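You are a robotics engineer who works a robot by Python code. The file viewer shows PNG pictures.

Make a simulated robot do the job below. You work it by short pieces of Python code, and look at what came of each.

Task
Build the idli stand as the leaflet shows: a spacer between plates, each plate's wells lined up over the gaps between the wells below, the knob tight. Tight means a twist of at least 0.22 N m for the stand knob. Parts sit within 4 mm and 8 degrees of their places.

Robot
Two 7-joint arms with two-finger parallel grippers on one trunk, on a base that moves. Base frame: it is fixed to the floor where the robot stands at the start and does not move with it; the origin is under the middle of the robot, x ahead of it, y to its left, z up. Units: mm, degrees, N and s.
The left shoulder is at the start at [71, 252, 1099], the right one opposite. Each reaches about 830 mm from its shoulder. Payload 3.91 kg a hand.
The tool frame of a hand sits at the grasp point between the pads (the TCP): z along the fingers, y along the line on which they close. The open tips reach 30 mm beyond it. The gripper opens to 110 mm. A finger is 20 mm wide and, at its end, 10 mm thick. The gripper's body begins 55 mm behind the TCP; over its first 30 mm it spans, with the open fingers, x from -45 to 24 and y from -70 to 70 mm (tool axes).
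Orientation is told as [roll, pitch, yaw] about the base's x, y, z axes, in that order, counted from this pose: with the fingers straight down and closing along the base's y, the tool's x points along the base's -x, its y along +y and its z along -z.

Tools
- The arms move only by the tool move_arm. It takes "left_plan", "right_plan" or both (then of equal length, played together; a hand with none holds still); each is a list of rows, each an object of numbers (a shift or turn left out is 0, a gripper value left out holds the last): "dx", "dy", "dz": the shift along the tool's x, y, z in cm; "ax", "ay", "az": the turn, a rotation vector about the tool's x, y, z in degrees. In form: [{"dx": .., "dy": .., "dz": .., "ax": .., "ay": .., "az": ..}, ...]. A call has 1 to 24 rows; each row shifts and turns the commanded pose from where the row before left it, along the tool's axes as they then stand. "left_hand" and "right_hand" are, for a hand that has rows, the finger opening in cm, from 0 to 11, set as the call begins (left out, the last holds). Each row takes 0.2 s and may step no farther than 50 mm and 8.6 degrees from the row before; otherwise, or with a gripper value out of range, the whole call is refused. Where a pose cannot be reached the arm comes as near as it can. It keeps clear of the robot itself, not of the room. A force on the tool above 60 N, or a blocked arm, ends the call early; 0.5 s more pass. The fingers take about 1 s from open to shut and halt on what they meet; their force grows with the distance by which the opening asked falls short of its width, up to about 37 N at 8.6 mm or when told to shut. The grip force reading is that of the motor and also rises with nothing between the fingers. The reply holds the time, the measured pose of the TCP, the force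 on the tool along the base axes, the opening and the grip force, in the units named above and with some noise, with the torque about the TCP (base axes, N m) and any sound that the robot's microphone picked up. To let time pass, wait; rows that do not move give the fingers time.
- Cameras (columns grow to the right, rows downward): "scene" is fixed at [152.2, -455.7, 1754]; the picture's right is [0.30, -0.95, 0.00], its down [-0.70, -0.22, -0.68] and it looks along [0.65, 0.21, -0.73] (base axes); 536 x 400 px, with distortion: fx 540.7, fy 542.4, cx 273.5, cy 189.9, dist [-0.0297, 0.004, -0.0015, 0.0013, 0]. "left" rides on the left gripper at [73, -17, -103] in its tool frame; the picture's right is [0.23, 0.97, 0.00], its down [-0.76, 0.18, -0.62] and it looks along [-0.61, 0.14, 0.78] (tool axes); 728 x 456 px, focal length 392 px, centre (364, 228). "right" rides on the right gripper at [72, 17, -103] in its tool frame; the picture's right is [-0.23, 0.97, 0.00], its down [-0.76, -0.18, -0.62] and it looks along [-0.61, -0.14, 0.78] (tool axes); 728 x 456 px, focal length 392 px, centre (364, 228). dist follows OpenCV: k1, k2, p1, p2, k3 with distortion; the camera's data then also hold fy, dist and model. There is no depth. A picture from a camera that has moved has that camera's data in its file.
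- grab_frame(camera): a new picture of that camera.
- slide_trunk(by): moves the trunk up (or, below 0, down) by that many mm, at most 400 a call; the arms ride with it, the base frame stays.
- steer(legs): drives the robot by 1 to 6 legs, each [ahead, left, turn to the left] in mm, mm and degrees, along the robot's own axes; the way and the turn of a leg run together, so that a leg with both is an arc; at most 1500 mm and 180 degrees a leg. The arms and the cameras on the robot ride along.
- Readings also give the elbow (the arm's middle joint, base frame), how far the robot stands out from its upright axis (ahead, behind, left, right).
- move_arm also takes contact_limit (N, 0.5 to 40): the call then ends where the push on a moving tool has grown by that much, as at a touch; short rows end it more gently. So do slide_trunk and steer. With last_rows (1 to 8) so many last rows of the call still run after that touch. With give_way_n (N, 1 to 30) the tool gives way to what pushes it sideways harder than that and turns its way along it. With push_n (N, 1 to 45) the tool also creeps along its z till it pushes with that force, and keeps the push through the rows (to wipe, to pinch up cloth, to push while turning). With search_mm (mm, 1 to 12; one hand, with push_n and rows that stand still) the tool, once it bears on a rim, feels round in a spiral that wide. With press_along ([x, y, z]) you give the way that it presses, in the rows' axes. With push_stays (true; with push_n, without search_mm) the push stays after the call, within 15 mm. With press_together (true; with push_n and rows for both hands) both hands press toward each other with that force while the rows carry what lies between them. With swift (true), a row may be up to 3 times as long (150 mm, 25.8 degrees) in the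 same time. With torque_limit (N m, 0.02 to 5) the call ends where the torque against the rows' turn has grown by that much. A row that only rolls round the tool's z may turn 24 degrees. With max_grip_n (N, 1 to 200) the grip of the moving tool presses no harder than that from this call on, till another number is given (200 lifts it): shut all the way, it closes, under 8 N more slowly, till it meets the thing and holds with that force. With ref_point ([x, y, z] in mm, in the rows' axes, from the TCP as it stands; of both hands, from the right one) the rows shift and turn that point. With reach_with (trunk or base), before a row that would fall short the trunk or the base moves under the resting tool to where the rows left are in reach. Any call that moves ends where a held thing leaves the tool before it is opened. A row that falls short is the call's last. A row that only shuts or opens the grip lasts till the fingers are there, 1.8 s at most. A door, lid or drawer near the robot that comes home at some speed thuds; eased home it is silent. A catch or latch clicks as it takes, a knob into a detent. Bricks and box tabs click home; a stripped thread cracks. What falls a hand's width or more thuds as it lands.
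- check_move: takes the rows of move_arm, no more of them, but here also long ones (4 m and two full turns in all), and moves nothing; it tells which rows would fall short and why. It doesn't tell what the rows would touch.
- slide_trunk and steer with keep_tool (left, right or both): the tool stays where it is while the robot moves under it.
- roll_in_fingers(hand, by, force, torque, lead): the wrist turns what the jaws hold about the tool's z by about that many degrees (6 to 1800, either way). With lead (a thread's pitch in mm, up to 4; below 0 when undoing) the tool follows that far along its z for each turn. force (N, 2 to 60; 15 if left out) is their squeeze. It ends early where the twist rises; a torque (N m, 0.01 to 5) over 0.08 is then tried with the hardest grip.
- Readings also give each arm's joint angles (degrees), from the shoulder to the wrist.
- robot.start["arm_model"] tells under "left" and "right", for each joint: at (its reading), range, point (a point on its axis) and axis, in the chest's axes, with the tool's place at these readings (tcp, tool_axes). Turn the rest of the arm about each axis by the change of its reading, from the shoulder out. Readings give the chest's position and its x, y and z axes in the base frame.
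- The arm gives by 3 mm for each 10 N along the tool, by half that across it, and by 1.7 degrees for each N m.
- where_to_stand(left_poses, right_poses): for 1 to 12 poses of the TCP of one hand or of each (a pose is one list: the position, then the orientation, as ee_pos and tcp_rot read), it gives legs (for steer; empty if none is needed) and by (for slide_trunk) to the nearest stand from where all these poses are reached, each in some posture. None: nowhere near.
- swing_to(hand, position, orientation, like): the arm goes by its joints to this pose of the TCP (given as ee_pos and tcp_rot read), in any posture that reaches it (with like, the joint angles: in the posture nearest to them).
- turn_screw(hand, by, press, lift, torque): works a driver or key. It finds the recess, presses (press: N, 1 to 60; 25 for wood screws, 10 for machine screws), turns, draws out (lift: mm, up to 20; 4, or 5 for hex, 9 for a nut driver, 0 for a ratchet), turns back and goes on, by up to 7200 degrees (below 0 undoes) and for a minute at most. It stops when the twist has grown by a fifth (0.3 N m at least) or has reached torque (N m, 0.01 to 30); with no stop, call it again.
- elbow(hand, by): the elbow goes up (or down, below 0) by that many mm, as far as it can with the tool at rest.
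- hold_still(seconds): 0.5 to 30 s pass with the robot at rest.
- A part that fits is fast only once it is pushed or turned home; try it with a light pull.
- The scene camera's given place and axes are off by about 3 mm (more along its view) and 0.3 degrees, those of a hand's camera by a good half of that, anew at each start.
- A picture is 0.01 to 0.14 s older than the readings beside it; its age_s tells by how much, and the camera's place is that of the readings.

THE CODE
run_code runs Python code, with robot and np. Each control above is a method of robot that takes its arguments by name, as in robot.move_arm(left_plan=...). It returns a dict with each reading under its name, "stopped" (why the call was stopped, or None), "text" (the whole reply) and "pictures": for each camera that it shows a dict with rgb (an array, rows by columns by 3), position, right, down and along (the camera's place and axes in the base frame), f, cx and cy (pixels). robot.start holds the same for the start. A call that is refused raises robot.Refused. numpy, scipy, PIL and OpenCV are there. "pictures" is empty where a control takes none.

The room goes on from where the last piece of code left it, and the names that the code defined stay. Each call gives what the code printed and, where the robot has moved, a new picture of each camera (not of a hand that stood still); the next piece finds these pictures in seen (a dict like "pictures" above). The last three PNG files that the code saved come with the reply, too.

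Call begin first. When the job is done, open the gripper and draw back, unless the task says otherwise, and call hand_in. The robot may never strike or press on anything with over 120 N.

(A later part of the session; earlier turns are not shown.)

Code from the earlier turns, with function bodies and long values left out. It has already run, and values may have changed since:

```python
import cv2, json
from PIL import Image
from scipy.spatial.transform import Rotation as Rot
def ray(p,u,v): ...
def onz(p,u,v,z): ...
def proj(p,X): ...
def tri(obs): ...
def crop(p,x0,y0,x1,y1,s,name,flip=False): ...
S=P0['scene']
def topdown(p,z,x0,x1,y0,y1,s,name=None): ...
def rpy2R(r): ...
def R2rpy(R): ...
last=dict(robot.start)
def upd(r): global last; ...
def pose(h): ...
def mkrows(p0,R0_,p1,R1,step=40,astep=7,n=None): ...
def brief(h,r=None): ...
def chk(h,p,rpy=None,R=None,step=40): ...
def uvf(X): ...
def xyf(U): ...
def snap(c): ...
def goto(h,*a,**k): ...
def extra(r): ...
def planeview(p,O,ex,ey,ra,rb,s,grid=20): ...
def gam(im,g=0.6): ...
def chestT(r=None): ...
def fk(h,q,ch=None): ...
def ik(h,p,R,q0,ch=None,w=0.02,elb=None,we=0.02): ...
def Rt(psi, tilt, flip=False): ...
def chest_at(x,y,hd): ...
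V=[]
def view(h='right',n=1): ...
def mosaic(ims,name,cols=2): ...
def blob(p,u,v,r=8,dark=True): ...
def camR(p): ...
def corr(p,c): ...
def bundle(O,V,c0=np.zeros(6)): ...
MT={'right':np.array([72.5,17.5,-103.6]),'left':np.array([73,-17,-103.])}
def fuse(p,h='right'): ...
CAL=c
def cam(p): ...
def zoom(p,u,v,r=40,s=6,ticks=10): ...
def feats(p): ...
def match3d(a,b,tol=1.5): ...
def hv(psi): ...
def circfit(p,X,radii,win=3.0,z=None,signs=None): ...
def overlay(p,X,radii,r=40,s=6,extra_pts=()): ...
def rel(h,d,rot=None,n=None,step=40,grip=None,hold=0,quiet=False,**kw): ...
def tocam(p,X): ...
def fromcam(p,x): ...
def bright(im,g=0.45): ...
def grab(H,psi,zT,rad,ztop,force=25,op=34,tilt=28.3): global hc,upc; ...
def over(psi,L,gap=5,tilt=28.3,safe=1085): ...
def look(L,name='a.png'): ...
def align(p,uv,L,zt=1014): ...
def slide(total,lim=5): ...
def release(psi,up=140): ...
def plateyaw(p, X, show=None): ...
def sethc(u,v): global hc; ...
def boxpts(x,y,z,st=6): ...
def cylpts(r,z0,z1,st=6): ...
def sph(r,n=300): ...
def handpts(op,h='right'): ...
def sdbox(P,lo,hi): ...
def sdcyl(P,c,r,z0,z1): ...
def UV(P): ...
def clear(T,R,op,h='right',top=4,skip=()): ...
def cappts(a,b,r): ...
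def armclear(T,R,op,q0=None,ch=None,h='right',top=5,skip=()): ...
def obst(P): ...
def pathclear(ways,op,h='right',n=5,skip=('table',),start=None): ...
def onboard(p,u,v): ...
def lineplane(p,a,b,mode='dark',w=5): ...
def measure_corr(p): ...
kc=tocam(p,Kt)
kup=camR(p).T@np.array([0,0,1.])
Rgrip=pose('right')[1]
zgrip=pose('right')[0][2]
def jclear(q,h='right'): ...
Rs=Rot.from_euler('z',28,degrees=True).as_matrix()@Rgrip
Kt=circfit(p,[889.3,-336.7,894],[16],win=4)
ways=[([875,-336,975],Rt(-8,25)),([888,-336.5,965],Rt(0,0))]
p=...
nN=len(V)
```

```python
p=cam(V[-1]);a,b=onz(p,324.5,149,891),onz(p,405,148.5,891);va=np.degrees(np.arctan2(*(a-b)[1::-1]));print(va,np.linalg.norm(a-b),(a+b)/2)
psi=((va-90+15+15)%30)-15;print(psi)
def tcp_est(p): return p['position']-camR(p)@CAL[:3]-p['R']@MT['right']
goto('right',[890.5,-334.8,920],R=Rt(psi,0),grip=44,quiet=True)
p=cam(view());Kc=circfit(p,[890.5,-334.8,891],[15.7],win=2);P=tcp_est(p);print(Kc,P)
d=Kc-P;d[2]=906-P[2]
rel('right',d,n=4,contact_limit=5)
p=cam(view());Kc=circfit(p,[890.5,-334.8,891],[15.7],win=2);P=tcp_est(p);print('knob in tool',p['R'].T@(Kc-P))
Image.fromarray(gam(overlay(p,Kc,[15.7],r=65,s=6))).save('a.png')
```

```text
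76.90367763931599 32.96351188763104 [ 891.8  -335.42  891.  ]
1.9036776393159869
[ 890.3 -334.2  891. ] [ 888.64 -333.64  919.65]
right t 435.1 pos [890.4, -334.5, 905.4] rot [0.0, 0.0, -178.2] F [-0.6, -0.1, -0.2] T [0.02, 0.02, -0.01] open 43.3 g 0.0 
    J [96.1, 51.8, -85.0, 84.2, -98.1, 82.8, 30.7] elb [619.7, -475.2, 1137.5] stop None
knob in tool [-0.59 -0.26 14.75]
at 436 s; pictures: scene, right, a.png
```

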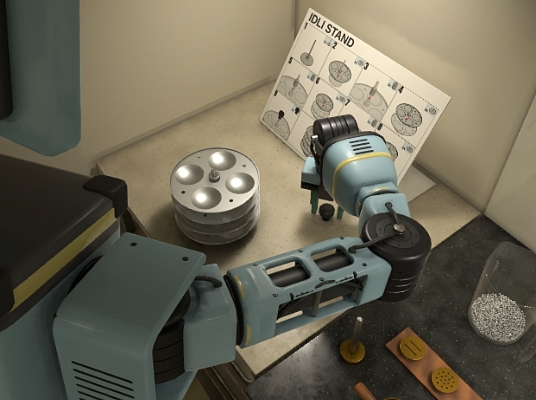

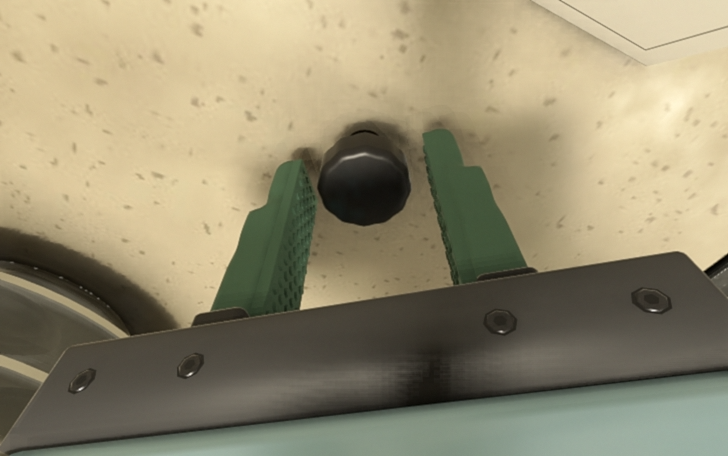

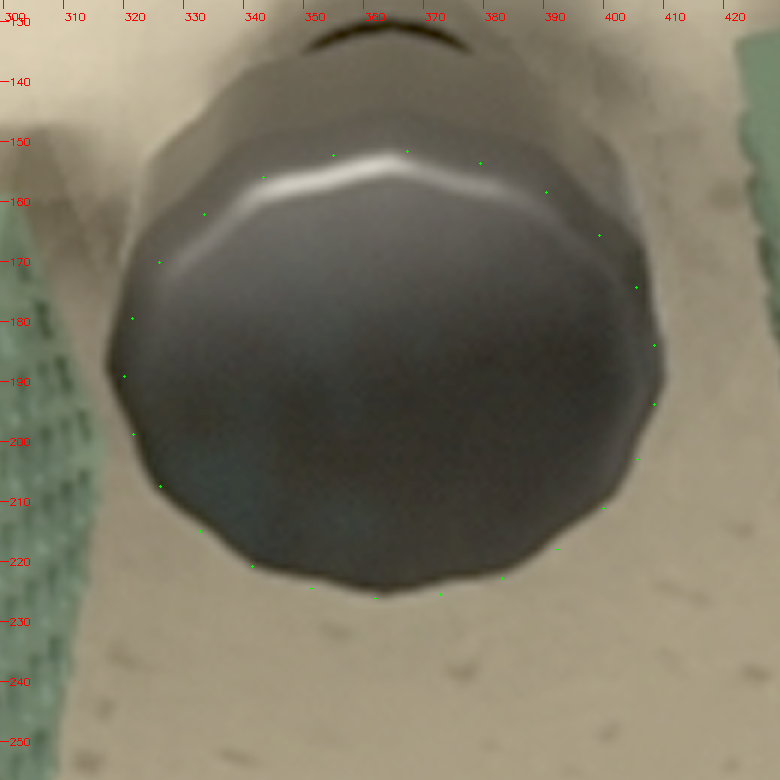

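```python
rel('right',[0,0,0],grip=0,hold=6,max_grip_n=30)
pk=cam(view());P=tcp_est(pk)
Kc=circfit(pk,Kc,[16.1],win=2);print('knob in tool',pk['R'].T@(Kc-P))
rel('right',[0,0,30],n=3,hold=2)
p2=cam(view())
kb=tocam(pk,[*Kc[:2],860]);kt=tocam(pk,Kc);kup=camR(pk).T@np.array([0,0,1.])
mosaic([gam(overlay(pk,Kc,[16.3],r=65,s=6)),gam(overlay(p2,fromcam(p2,kb),[7.5],r=40,s=9.75))],'a.png')
```

```text
right t 437.6 pos [890.1, -334.8, 905.5] rot [0.1, 0.0, -178.2] F [0.2, -0.6, 2.7] T [0.0, 0.03, 0.01] open 32.3 g 27.0 
    J [96.1, 51.8, -85.0, 84.2, -98.2, 82.8, 30.7] elb [619.7, -475.2, 1137.5] stop None
knob in tool [ 0.58  0.76 14.79]
right t 439.2 pos [889.0, -335.3, 934.2] rot [0.0, -0.1, -178.2] F [0.1, 0.7, 0.6] T [-0.01, -0.02, -0.03] open 32.3 g 27.4 
    J [98.5, 52.7, -83.7, 86.0, -96.9, 86.2, 31.3] elb [619.9, -478.6, 1150.2] stop None
at 440 s; pictures: scene, right, a.png
```

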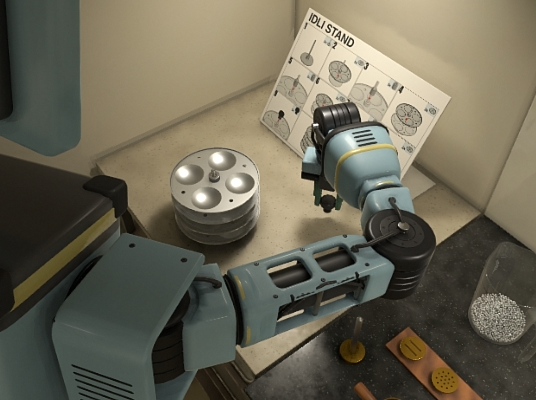

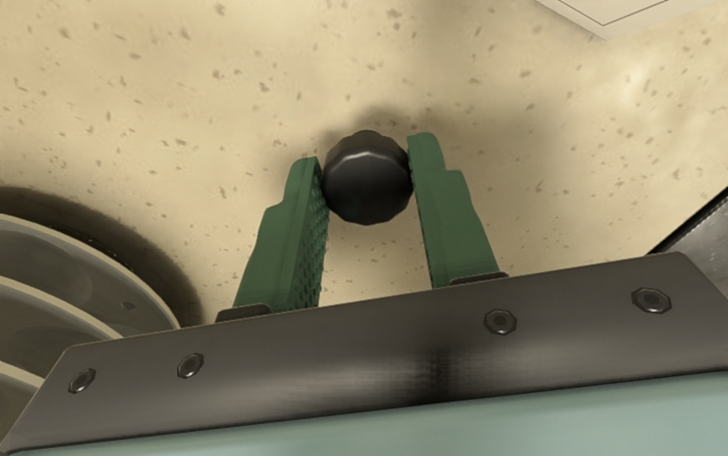

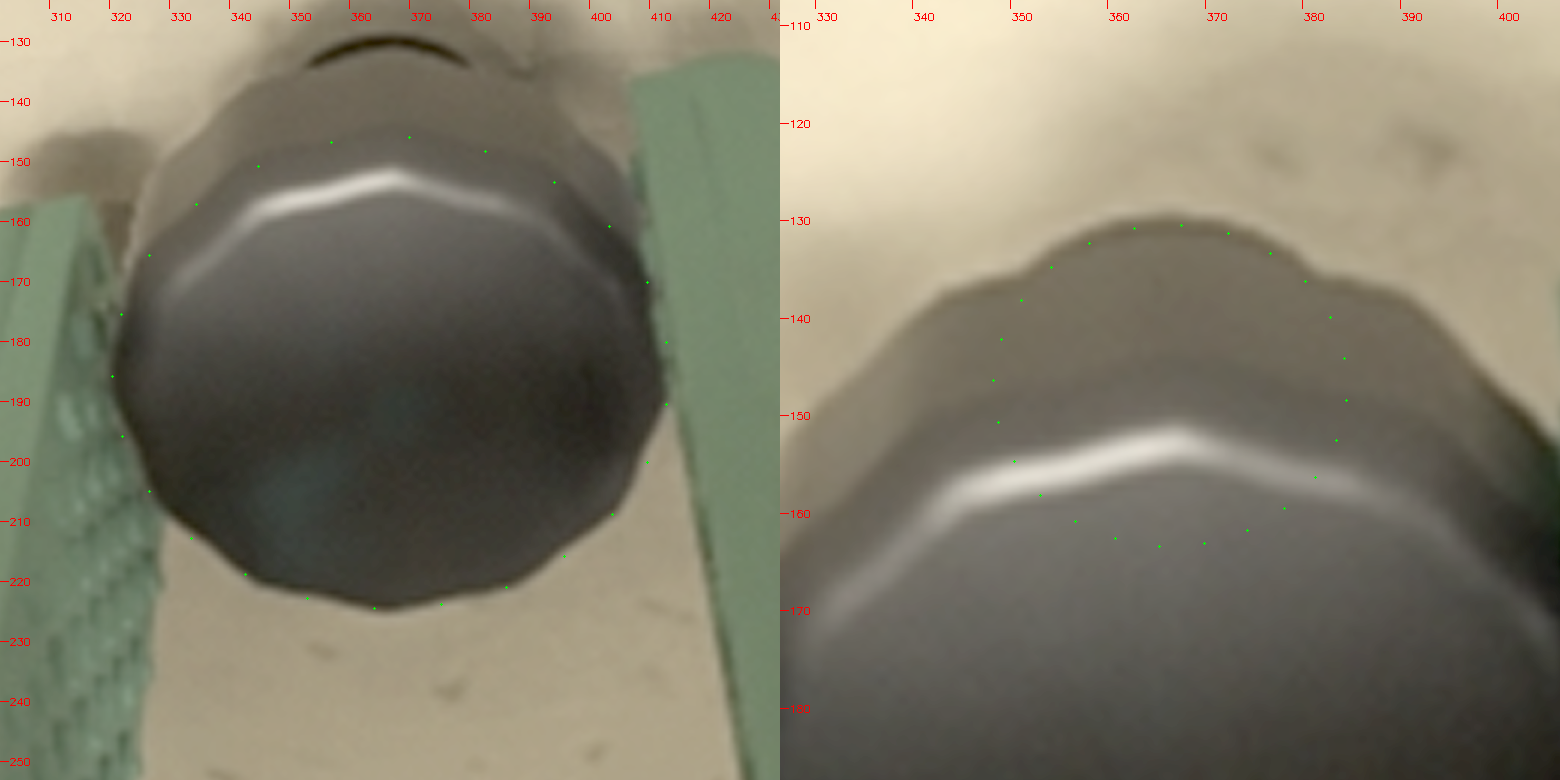

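```python
rod=np.array([815.8,-118.3,1014])
ways=[([870,-320,1095],Rt(0,0)),([*rod[:2],1095],Rt(0,0)),([*rod[:2],1084],Rt(0,0))]
if pathclear(ways,33)>15:
    for T,R in ways: goto('right',T,R=R,step=25,astep=5)
    ims=[]
    for psi in (0,90,180):
        if psi: goto('right',[*rod[:2],1084],R=Rt(psi,0),astep=8)
        p=cam(view());print('stem end',fromcam(p,kb),camR(p)@kup)
        ims.append(gam(overlay(p,rod,[3.0],r=30,s=8),0.8))
    mosaic(ims,'a.png',3)
```

```text
ik err 0 [(41.0, 'fing', 'rod'), (61.0, 'fing', 'stack'), (79.9, 'body', 'stack'), (82.0, 'cam', 'leaf'), (133.6, 'fore', 'plunger')] [114.  34. -80. 104. -85. 101.  71.]
right t 441.6 pos [871.4, -320.4, 1097.9] rot [0.0, -0.1, -179.7] F [-1.3, 0.1, -0.8] T [-0.02, -0.03, 0.02] open 32.3 g 27.6 
    J [112.9, 53.0, -77.5, 90.6, -88.2, 104.6, 37.7] elb [618.6, -479.0, 1210.3] stop None
right t 443.8 pos [816.1, -118.1, 1093.9] rot [0.0, 0.4, 179.7] F [-0.2, -0.1, 0.4] T [-0.05, -0.01, 0.0] open 32.3 g 27.4 
    J [113.6, 33.6, -78.1, 103.6, -84.5, 102.4, 71.1] elb [688.0, -389.9, 1216.0] stop None
right t 444.4 pos [815.1, -118.3, 1084.8] rot [0.1, -0.1, -179.9] F [-0.1, 0.2, -0.6] T [0.03, -0.02, 0.01] open 32.3 g 27.8 
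    J [112.5, 33.6, -78.6, 103.7, -85.2, 101.9, 70.5] elb [690.5, -389.7, 1210.7] stop None
stem end [ 816.01 -118.85 1039.07] [0. 0. 1.]
right t 447.6 pos [817.3, -118.9, 1084.7] rot [-0.2, -0.1, -89.9] F [-0.4, -0.2, -0.1] T [-0.03, 0.0, 0.04] open 32.3 g 27.8 
    J [112.7, 33.8, -79.3, 103.6, -85.0, 101.3, -19.8] elb [689.6, -390.6, 1212.2] stop None
stem end [ 817.42 -118.49 1037.8 ] [0. 0. 1.]
right t 450.8 pos [815.1, -117.2, 1082.5] rot [0.0, 0.0, 0.0] F [0.0, 0.3, -0.4] T [0.02, 0.01, 0.05] open 32.3 g 27.3 
    J [111.9, 33.7, -78.2, 104.2, -85.7, 101.9, -109.0] elb [687.6, -390.3, 1205.8] stop None
stem end [ 813.55 -117.1  1036.39] [ 0. -0.  1.]
at 451 s; pictures: scene, right, a.png
```

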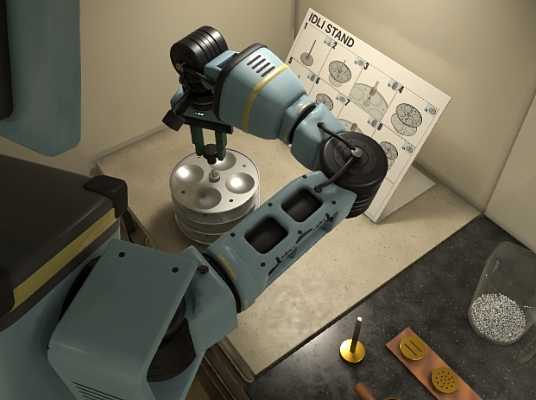

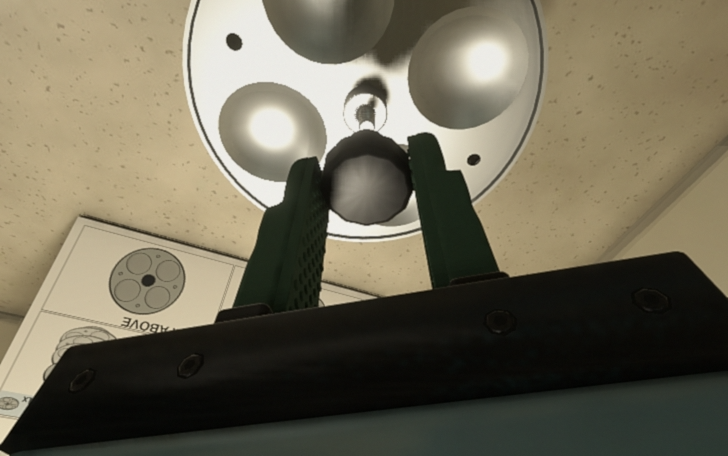

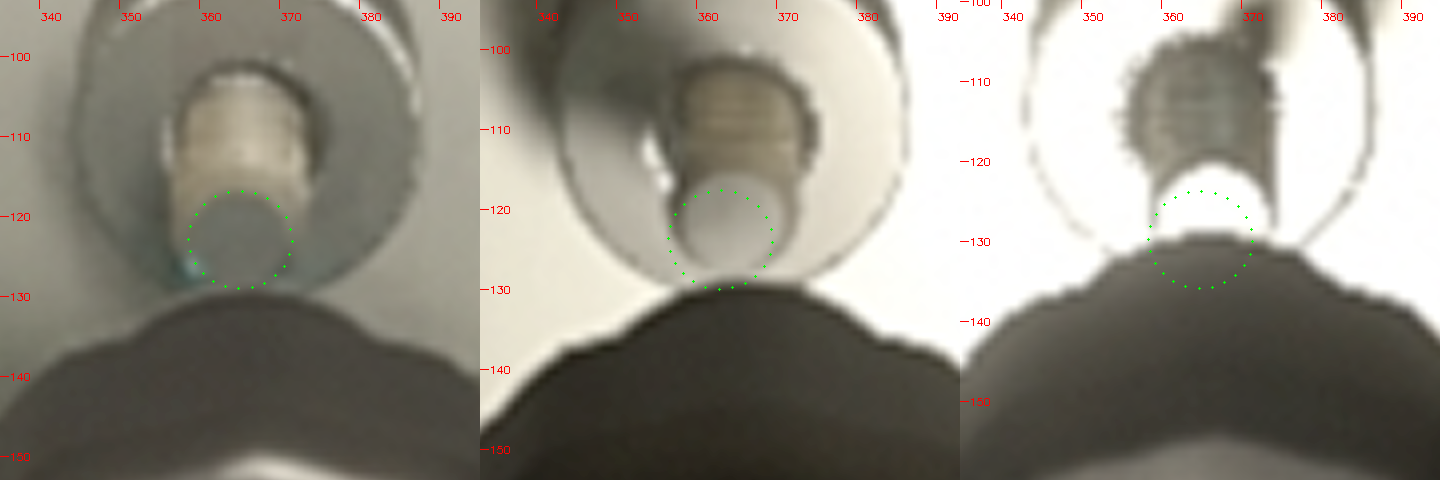

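```python
Cs=[cam(v) for v in V[-3:]];px=[(365.2,123.0),(364.7,121.7),(366.4,126.4)]
for c_,q in zip(Cs,px): print(onz(c_,*q,1014),onz(c_,*q,1014)-fromcam(c_,kb),circfit(c_,[*rod[:2],998.2],[10.9],win=3))
print(tri([(c_,*q) for c_,q in zip(Cs,px)]))
d=onz(Cs[2],*px[2],1014)-fromcam(Cs[2],kb)
rel('right',[d[0],d[1],d[2]+5],n=4,contact_limit=4,hold=1)
p=cam(view());Hh=circfit(p,[*rod[:2],998.2],[10.9],win=3);print(Hh,fromcam(p,kb))
Image.fromarray(gam(overlay(p,Hh,[10.9],r=40,s=10),0.9)).save('a.png')
```

```text
[ 815.75 -118.35 1014.  ] [ -0.26   0.49 -25.07] [ 815.6 -118.7  998.2]
[ 816.85 -117.5  1014.  ] [ -0.57   0.99 -23.8 ] [ 816.5 -118.5  998.2]
[ 814.33 -117.21 1014.  ] [  0.78  -0.11 -22.39] [ 815.2 -118.3  998.2]
(array([ 815.65, -117.96, 1012.2 ]), [0.6614965094842308, 1.0551060176693088, 0.7384433159787401])
right t 452.4 pos [816.6, -118.1, 1066.5] rot [0.1, 0.0, -0.3] F [0.5, -1.4, -0.3] T [0.0, 0.02, -0.03] open 32.3 g 27.3 
    J [110.3, 34.1, -79.0, 104.5, -87.4, 100.5, -109.2] elb [688.3, -394.8, 1197.0] stop None
[ 815.8 -117.4  998.2] [ 815.95 -118.   1019.41]
at 453 s; pictures: scene, right, a.png
```

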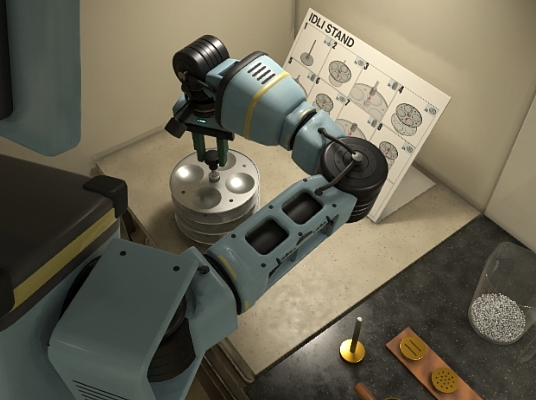

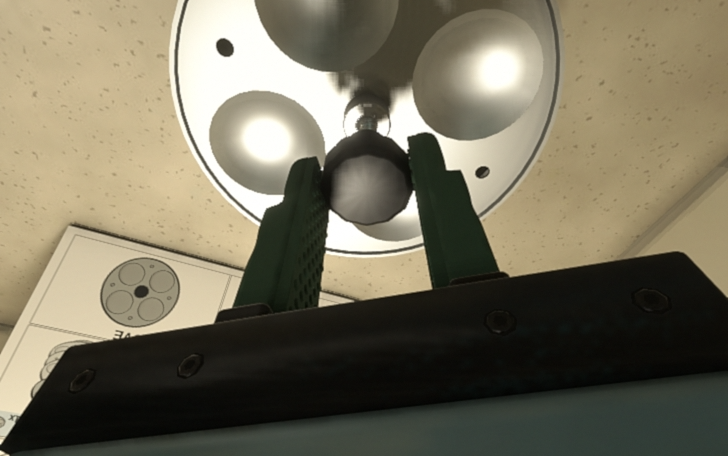

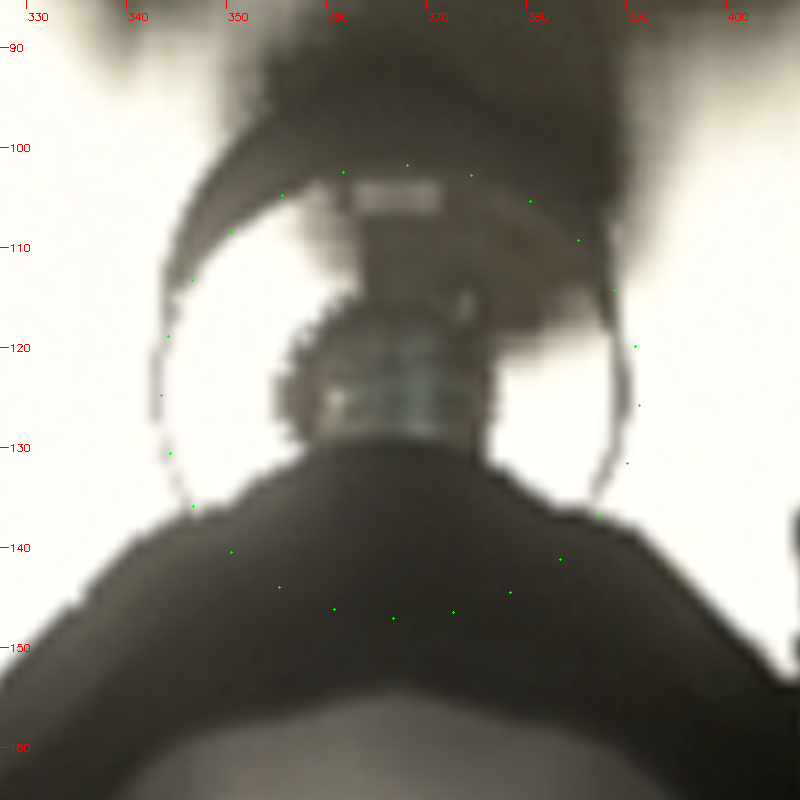

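```python
r=rel('right',[0,0.2,-16],n=16,contact_limit=4)
r=upd(robot.hold_still(seconds=0.5));print(r.get('right_mean force'))
p=cam(view());Hh=circfit(p,[*rod[:2],998.2],[10.8],win=3);print(Hh,fromcam(p,kb))
Image.fromarray(gam(overlay(p,Hh,[10.8],r=40,s=10),0.9)).save('a.png')
```

```text
>> stopped in row 16 (right hand): the force on the tool changed by as much as was asked; the commanded pose now lies on the row's line, as far along as the tool got
right t 456.8 pos [816.3, -116.7, 1047.5] rot [0.0, 0.1, -0.3] F [-1.7, 1.3, -1.7] T [0.0, 0.02, 0.02] open 32.3 g 27.0 
    J [108.7, 34.2, -79.8, 105.1, -89.0, 99.2, -109.1] elb [689.3, -392.0, 1191.8] stop stopped in row 16 (right hand): the force on the tool changed by as much as was asked; the commanded pose now lies on the row's line, as far along as the tool got
[-0.99, 1.32, -2.04]
[ 812.8 -116.4  998.2] [ 814.95 -116.14 1002.  ]
at 458 s; pictures: scene, right, a.png
```

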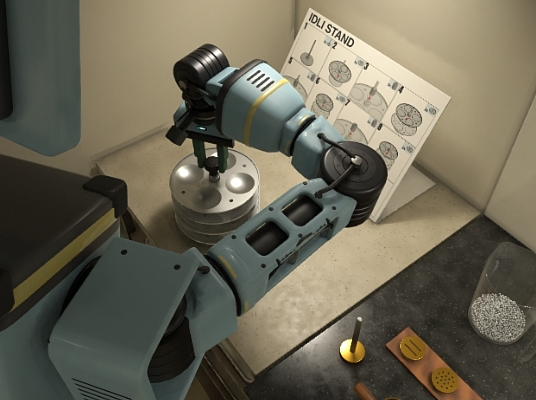

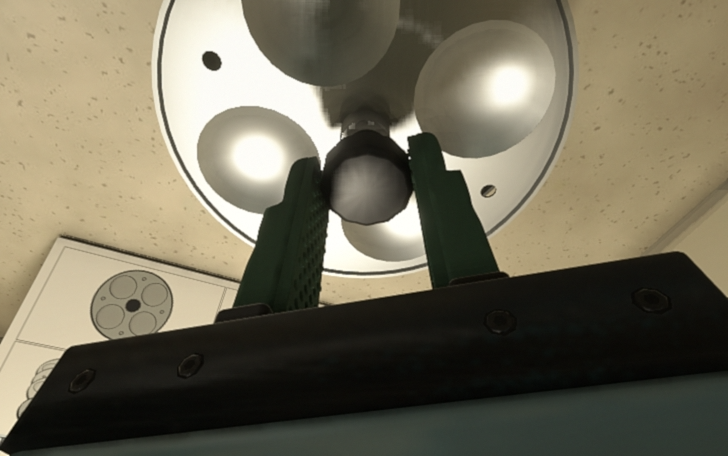

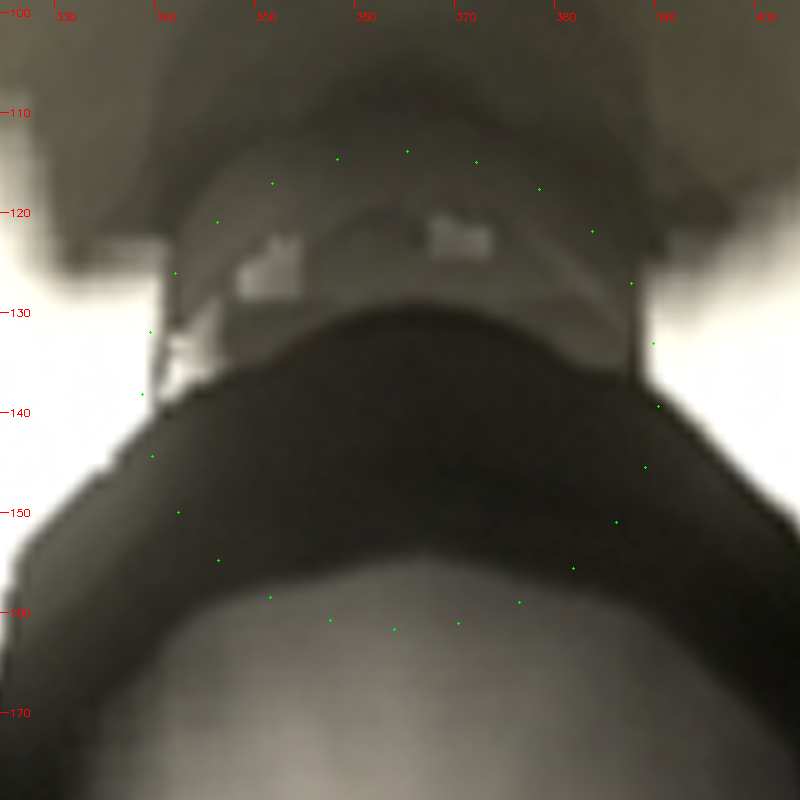

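```python
def turn(deg,lead=1.25,stepdeg=10,hold=3,**kw):
    n=int(np.ceil(abs(deg)/stepdeg))
    rows=[dict(az=deg/n,dz=lead*deg/360/n/10) for i in range(n)]+[dict(dx=0.0)]*hold
    r=upd(robot.move_arm(right_plan=rows,**kw));extra(r);brief('right');print('mean',r.get('right_mean force'));return r
def topyaw():
    p=cam(view());y,c=plateyaw(p,np.array([*rod[:2],987.2]));return p
r=rel('right',[-0.3,0.4,-0.8],hold=3,quiet=True);print(r.get('right_mean force'))
p=topyaw()
r=turn(90,torque_limit=0.15)
p=topyaw();print(fromcam(p,kb))
```

```text
[-0.6, 0.36, -0.1]
vents 2 centre [ 814.98 -117.  ] yaw -40.39 res 0.33
right t 461.7 pos [816.5, -116.6, 1047.2] rot [0.0, 0.1, -89.8] F [-0.6, -0.3, 0.9] T [-0.02, -0.02, -0.03] open 32.3 g 27.3 
    J [108.7, 34.2, -79.9, 105.1, -89.1, 99.1, -19.3] elb [689.3, -392.0, 1191.8] stop None
mean [0.36, 0.08, 0.57]
vents 2 centre [ 815.87 -118.65] yaw -40.45 res 0.06
[ 816.34 -117.18 1002.39]
at 462 s; pictures: scene, right
```

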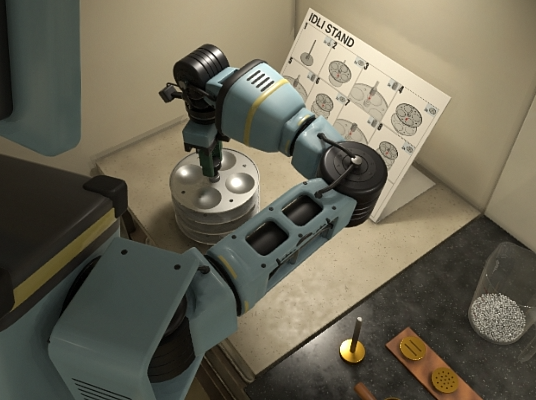

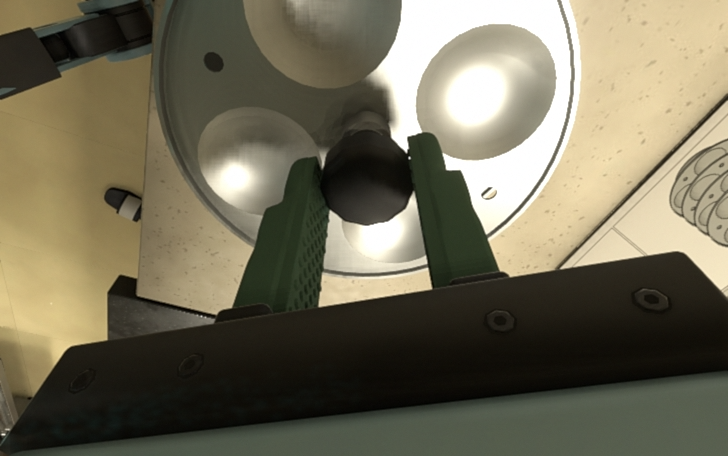

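```python
r=turn(180,torque_limit=0.15)
p=topyaw();print(fromcam(p,kb))
```

```text
right t 466.5 pos [816.2, -118.1, 1047.9] rot [0.0, 0.0, 90.0] F [0.5, -0.3, -0.5] T [-0.04, 0.02, 0.05] open 32.3 g 27.4 
    J [109.0, 34.3, -80.5, 105.1, -88.9, 98.6, 160.7] elb [688.9, -397.6, 1191.1] stop None
mean [0.2, -0.12, -0.17]
vents 2 centre [ 815.34 -118.98] yaw -40.46 res 0.25
[ 815.23 -119.07 1002.21]
at 467 s; pictures: scene, right
```

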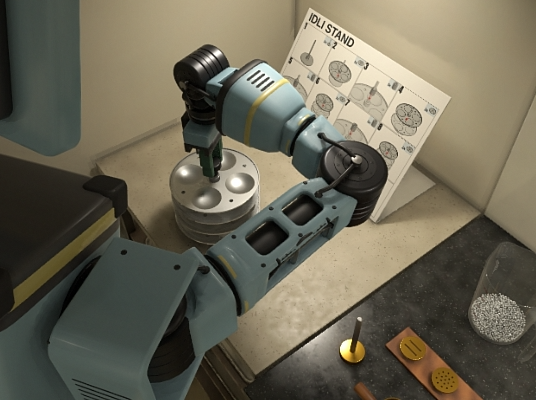

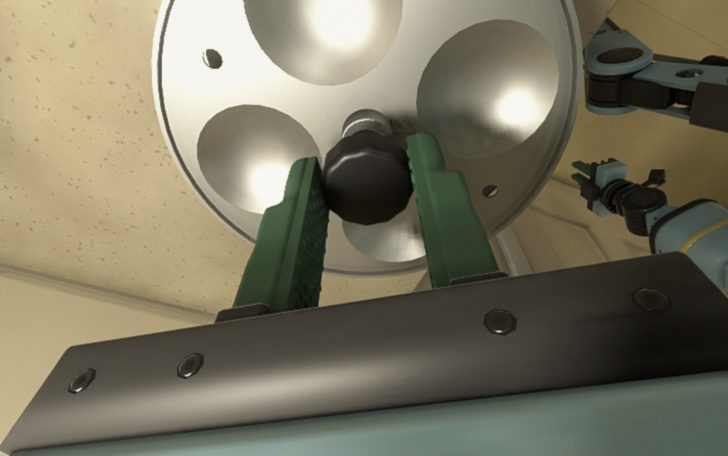

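```python
r=rel('right',[0,0,1.5],n=3,hold=4);print(r.get('right_mean force'))
r=rel('right',[0,0,-1.5],n=3,hold=4);print(r.get('right_mean force'))
```

```text
right t 468.5 pos [816.3, -118.1, 1047.9] rot [0.0, 0.0, 90.0] F [-1.5, 0.5, -6.1] T [0.01, 0.01, -0.02] open 32.3 g 27.3 
    J [109.0, 34.3, -80.5, 105.2, -88.9, 98.6, 160.7] elb [688.9, -397.6, 1191.1] stop None
[-0.53, 0.23, -5.76]
right t 470.0 pos [816.6, -118.0, 1048.0] rot [0.1, 0.0, 90.0] F [-2.9, -0.1, -3.9] T [-0.03, 0.07, -0.01] open 32.3 g 27.2 
    J [109.0, 34.2, -80.5, 104.9, -88.8, 98.7, 160.5] elb [685.9, -392.5, 1192.8] stop None
[-3.37, -0.33, -3.68]
at 470 s; pictures: scene
```

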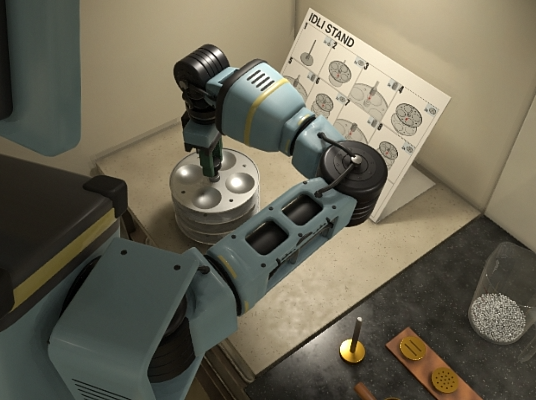

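```python
def relax():
    for i in range(2):
        r=upd(robot.hold_still(seconds=0.6));F=np.array(r['right_mean force'])
        if np.linalg.norm(F[:2])<1.5 and -1<F[2]<5: break
        d=F*[0.15,0.15,0.3];d[2]-=0.5
        rel('right',d,hold=1,quiet=True)
    print('relaxed',F)
def regrip(back=300,force=30):
    rel('right',[0,0,0],grip=44,hold=2,quiet=True)
    n=int(np.ceil(back/20));r=upd(robot.move_arm(right_plan=[dict(az=-back/n)]*n+[dict(dx=0.0)]));extra(r)
    p=cam(view());zk_=fromcam(p,kt)[2]
    Kc=circfit(p,[*rod[:2],zk_],[16.1],win=2.5);P=fromcam(p,kt);print('knob',Kc,'want',P)
    d=Kc-P;d[2]=0
    if np.linalg.norm(d)>0.9: rel('right',d*0.8,hold=1,quiet=True)
    rel('right',[0,0,0],grip=0,hold=3,max_grip_n=force,quiet=True);brief('right')
    relax()
regrip(300)
r=turn(300,torque_limit=0.12)
p=topyaw();print(fromcam(p,kb))
```

```text
knob [ 815.2  -117.9  1032.62] want [ 815.29 -117.95 1032.62]
right t 477.1 pos [816.2, -117.9, 1047.9] rot [0.0, 0.0, 29.9] F [-0.4, -0.5, 0.7] T [0.0, -0.03, 0.0] open 32.2 g 26.8 
    J [107.6, 34.1, -78.9, 105.2, -89.9, 99.8, -139.1] elb [688.3, -394.5, 1186.2] stop None
relaxed [-0.21 -0.24  0.02]
Traceback (most recent call last):
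  File "code108", line 19, in <module>
    r=turn(300,torque_limit=0.12)
  File "code105", line 5, in turn
    r=upd(robot.move_arm(right_plan=rows,**kw));extra(r);brief('right');print('mean',r.get('right_mean force'));return r
          ~~~~~~~~~~~~~~^^^^^^^^^^^^^^^^^^^^^^
Refused: the rows must be a list of 1 to 24 entries
at 478 s; pictures: scene, right
```

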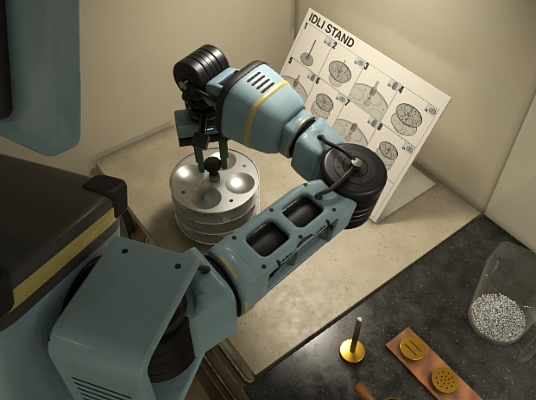

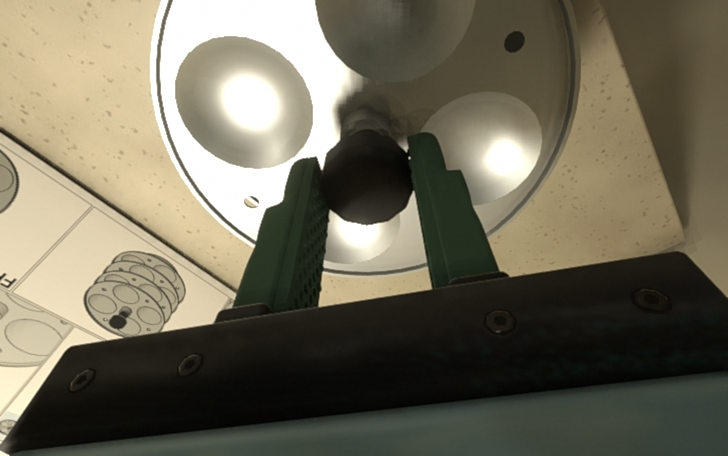

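```python
for i in range(2):
    r=turn(150,torque_limit=0.12)
    p=topyaw();print(fromcam(p,kb))
    if r['stopped']: break
```

```text
right t 481.4 pos [816.6, -117.8, 1047.4] rot [-0.1, 0.0, -120.0] F [-2.7, 0.2, 0.1] T [-0.05, 0.05, 0.02] open 32.2 g 27.3 
    J [108.6, 34.1, -80.1, 104.9, -89.1, 99.0, 10.6] elb [689.8, -395.7, 1189.2] stop None
mean [-1.99, -0.41, -0.29]
few vents -42.5
[ 816.97 -117.58 1001.8 ]
right t 486.1 pos [816.1, -117.1, 1046.9] rot [0.0, -0.2, 90.0] F [0.0, 0.0, -3.1] T [0.03, -0.07, 0.01] open 32.2 g 27.8 
    J [108.1, 34.2, -79.6, 105.2, -89.5, 99.2, 160.7] elb [687.4, -394.2, 1187.5] stop None
mean [-0.79, 0.13, -0.03]
vents 2 centre [ 815.27 -117.47] yaw -40.65 res 0.26
[ 815.17 -117.44 1001.18]
at 487 s; pictures: scene, right
```

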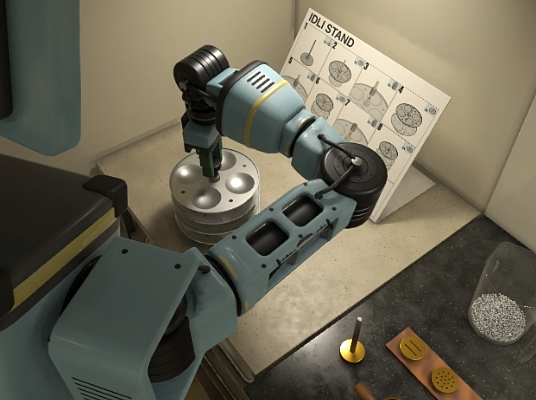

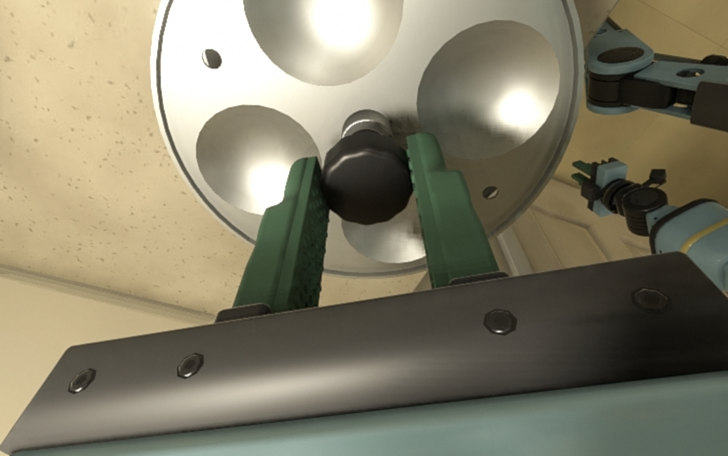

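```python
def topyaw():
    p=cam(view());y,c=plateyaw(p,np.array([*rod[:2],987.2]));return p,y
done=False
for k in range(2):
    regrip(300)
    for deg in (120,90,90):
        r=turn(deg,torque_limit=0.12,stepdeg=8)
        p,y=topyaw();print(fromcam(p,kb))
        if r['stopped'] or abs(y+40.4)>3: done=True;break
    if done: break
```

```text
knob [ 812.9  -118.2  1033.57] want [ 813.99 -117.87 1033.57]
right t 494.2 pos [814.2, -118.2, 1048.1] rot [0.0, -0.2, 30.0] F [-0.7, -0.1, 0.5] T [0.01, 0.02, -0.04] open 32.3 g 27.3 
    J [108.0, 34.4, -79.0, 105.6, -89.5, 99.6, -138.9] elb [688.2, -396.4, 1187.3] stop None
relaxed [ 0.19  0.22 -0.05]
right t 498.5 pos [815.5, -117.1, 1049.2] rot [0.3, 0.6, -90.1] F [2.7, 3.1, -0.6] T [0.04, -0.01, 0.03] open 32.3 g 27.6 
    J [107.7, 34.3, -78.7, 105.4, -89.7, 99.3, -19.1] elb [685.7, -394.8, 1184.0] stop None
mean [1.7, 3.18, 0.18]
vents 2 centre [ 815.05 -119.29] yaw -41.24 res 0.25
[ 815.67 -115.51 1003.12]
right t 502.1 pos [816.4, -117.8, 1048.6] rot [0.0, 0.5, 179.6] F [3.9, -0.2, -0.1] T [0.03, -0.15, 0.02] open 32.3 g 27.2 
    J [107.9, 34.3, -79.1, 105.4, -89.9, 99.5, 71.3] elb [685.6, -392.3, 1189.5] stop None
mean [4.15, -0.26, 0.03]
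vents 2 centre [ 814.89 -118.7 ] yaw -41.4 res 0.05
[ 817.28 -118.97 1002.77]
right t 505.7 pos [814.1, -118.4, 1047.6] rot [0.3, 0.1, 89.8] F [-2.9, -2.5, 0.0] T [-0.01, 0.08, 0.02] open 32.3 g 27.5 
    J [109.4, 34.4, -80.9, 105.2, -88.5, 98.5, 161.1] elb [685.1, -396.1, 1192.7] stop None
mean [-2.17, -2.7, -0.15]
few vents 44.0
[ 813.24 -119.48 1002.13]
at 506 s; pictures: scene
```

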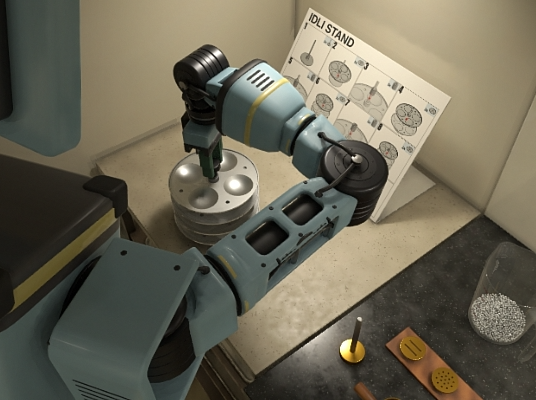

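```python
Image.fromarray(V[-1]['rgb']).save('b.png')
rel('right',[0,0,0],grip=60,hold=3,quiet=True)
rel('right',[0,0,50],n=4,quiet=True)
r=upd(robot.move_arm(right_plan=[dict(az=-15.0)]*6+[dict(dx=0.0)]))
goto('right',[810,-119,1095],R=Rt(0,25),grip=90)
p,y=topyaw()
```

```text
right t 511.7 pos [810.4, -120.2, 1094.0] rot [0.3, 25.3, -179.7] F [0.9, 0.7, 0.0] T [-0.02, 0.01, 0.0] open 90.2 g 0.1 
    J [117.2, 39.5, -83.8, 123.0, -105.0, 93.1, 82.0] elb [666.1, -420.6, 1228.2] stop None
vents 4 centre [ 813.32 -117.76] yaw -45.15 res 0.08
at 512 s; pictures: scene, right, b.png
```

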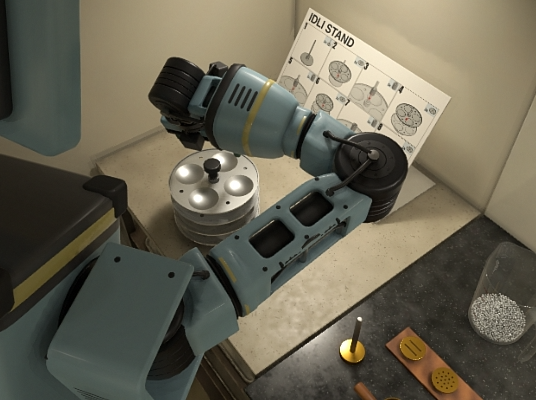

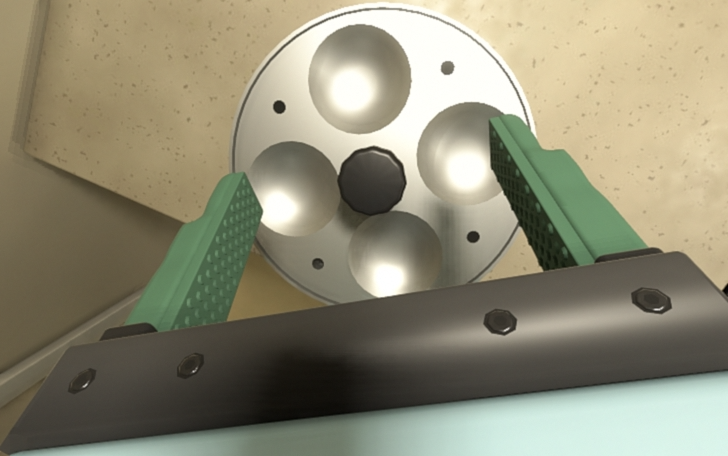

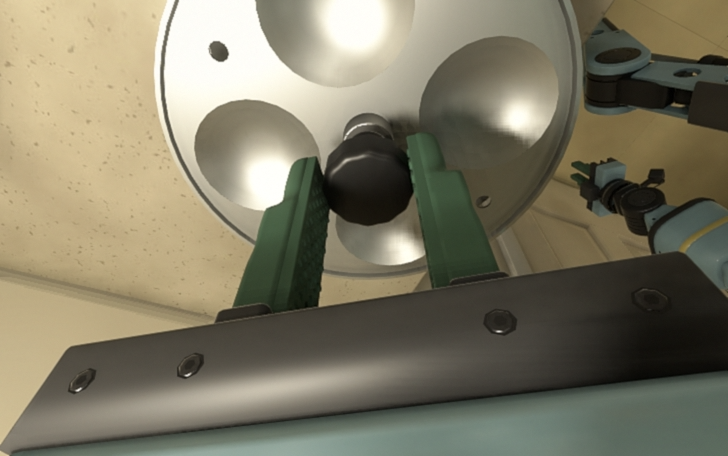

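```python
rod=np.array([813.4,-118,1014])
def sideview(a,dist=190,z=1010,tilt=-20):
    return rod*[1,1,0]+dist*hv(a)+[0,0,z],Rt(a,tilt)
ways=[([860,-260,1110],Rt(-30,5)),sideview(-62)]
if pathclear(ways,110)>15:
    for T,R in ways: goto('right',T,R=R,step=25,astep=6,grip=110)
    ps=cam(view())
```

```text
ik err 0 [(56.9, 'fing', 'rod'), (68.6, 'fing', 'stack'), (86.2, 'cam', 'leaf'), (129.5, 'box', 'stack')] [104.  47. -80.  74. -75.  94.  90.]
right t 514.1 pos [857.5, -263.2, 1109.3] rot [0.0, 4.9, 149.8] F [0.6, 1.2, 0.0] T [-0.03, -0.02, 0.03] open 109.9 g 0.1 
    J [117.4, 49.7, -81.5, 99.2, -88.1, 102.0, 79.8] elb [632.4, -468.4, 1228.8] stop None
right t 516.0 pos [902.7, -281.8, 1008.4] rot [0.3, -20.1, 117.8] F [0.2, -0.2, -0.4] T [-0.01, -0.02, -0.02] open 109.9 g 0.0 
    J [105.5, 46.3, -82.5, 73.5, -74.3, 93.2, 90.0] elb [649.1, -450.5, 1176.0] stop None
at 516 s; pictures: scene, right
```

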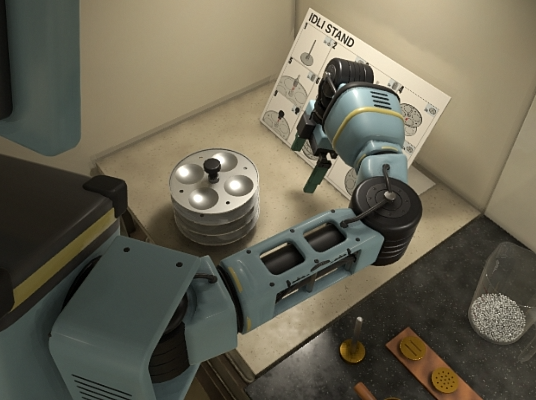

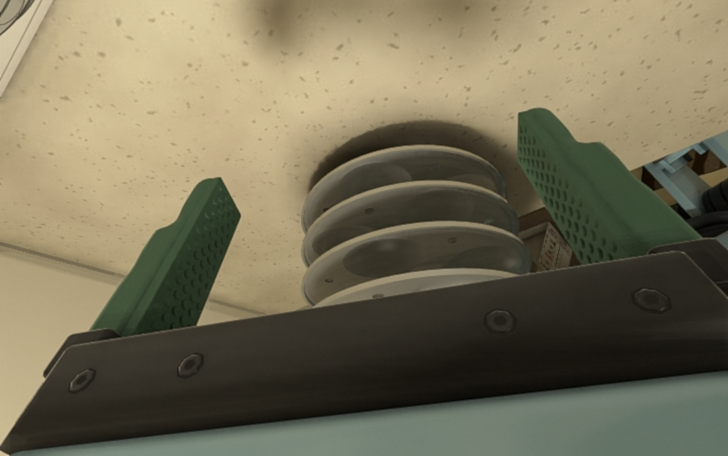

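```python
ways=[sideview(-68,175,975,-38)]
if pathclear(ways,110)>15:
    for T,R in ways: goto('right',T,R=R,step=25,astep=6)
    ps2=cam(view())
def polar(p,z,a0=-130,a1=10,r0=45,r1=95,s=7,g=0.5):
    a=np.radians(np.arange(a0,a1,1/s));r=np.arange(r0,r1,1/4.)
    A,Rr=np.meshgrid(a,r);pts=np.stack([rod[0]+Rr*np.cos(A),rod[1]+Rr*np.sin(A),0*A+z],-1)
    uv=proj(p,pts.reshape(-1,3)).reshape(*A.shape,2).astype(np.float32)
    out=gam(cv2.remap(p['rgb'],uv[...,0],uv[...,1],cv2.INTER_CUBIC),g)
    m=out.astype(float);lo,hi=np.percentile(m,1),np.percentile(m,97);out=np.clip((m-lo)/(hi-lo)*255,0,255).astype(np.uint8).copy()
    for g_ in range(a0,a1,5):
        x=int((g_-a0)*s);cv2.line(out,(x,out.shape[0]-(12 if g_%10==0 else 6)),(x,out.shape[0]),(255,0,0),1)
        if g_%10==0: cv2.putText(out,str(g_),(x-12,out.shape[0]-16),0,0.4,(255,0,0),1)
    cv2.line(out,(0,int((68.3-r0)*4)),(15,int((68.3-r0)*4)),(0,255,0),1)
    return out
ZS=[987.2,955.2,923.2,891.2]
mosaic([polar(ps2,z) for z in ZS],'a.png',1)
```

```text
ik err 0 [(62.8, 'cam', 'leaf'), (67.9, 'fing', 'stack')] [ 96.  50. -78.  72. -61.  89.  88.]
right t 517.6 pos [879.6, -280.6, 975.6] rot [-0.2, -37.8, 112.0] F [0.5, 0.1, 1.1] T [-0.01, -0.03, 0.0] open 109.9 g 0.1 
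    J [96.2, 50.3, -78.0, 71.5, -61.1, 89.3, 87.5] elb [626.2, -466.2, 1143.6] stop None
at 518 s; pictures: scene, right, a.png
```

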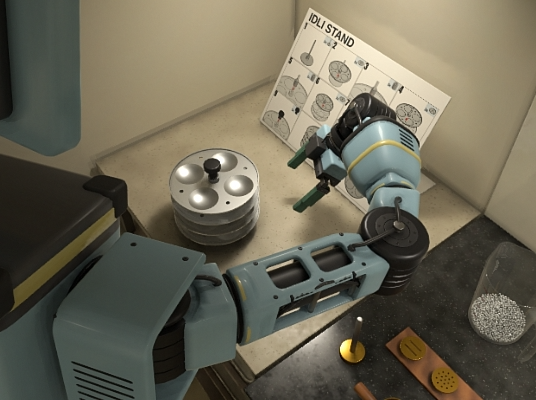

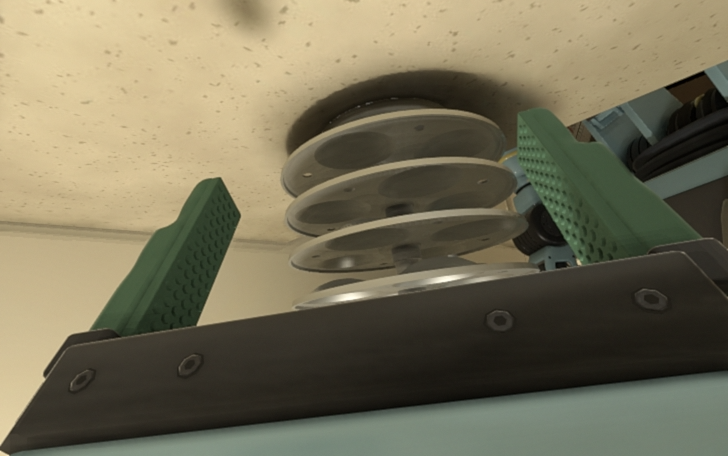

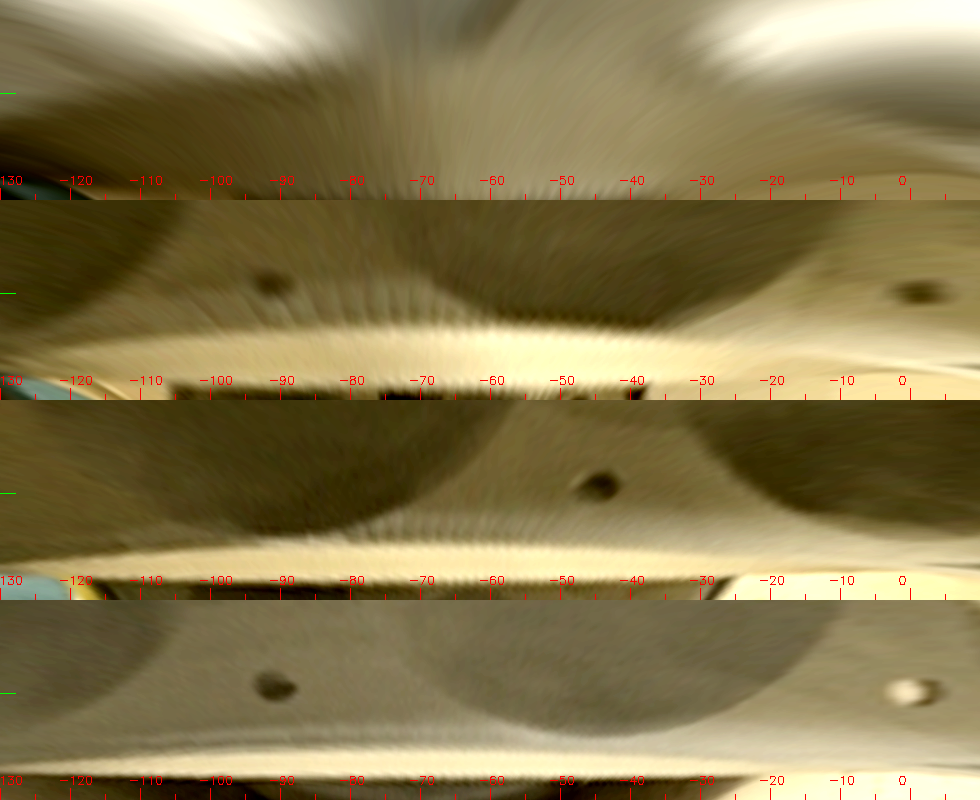

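```python
GV=sideview(-68,140,1012,-58)
ways=[GV]
def gapview(p,a=-68):
    out=planeview(p,rod*[1,1,0],hv(a+90),np.array([0,0,-1.]),(-40,40),(-1045,-975),10,grid=10);return gam(out,0.7)
if pathclear(ways,110)>15:
    for T,R in ways: goto('right',T,R=R,step=25,astep=6)
    pg=cam(view());print(pg['position'])
    Image.fromarray(gapview(pg)).save('a.png')
```

```text
ik err 0 [(33.8, 'fing', 'stack'), (61.3, 'fore', 'plunger'), (63.7, 'cam', 'leaf')] [ 92.  49. -73.  69. -44.  92.  87.]
right t 519.4 pos [867.1, -247.7, 1012.7] rot [-0.3, -58.1, 112.4] F [0.9, -0.2, -1.2] T [0.01, 0.0, -0.01] open 109.9 g 0.0 
    J [91.8, 49.0, -72.1, 68.7, -44.6, 93.1, 86.6] elb [625.4, -464.7, 1126.8] stop None
[ 898.04 -371.32 1004.12]
at 520 s; pictures: scene, right, a.png
```

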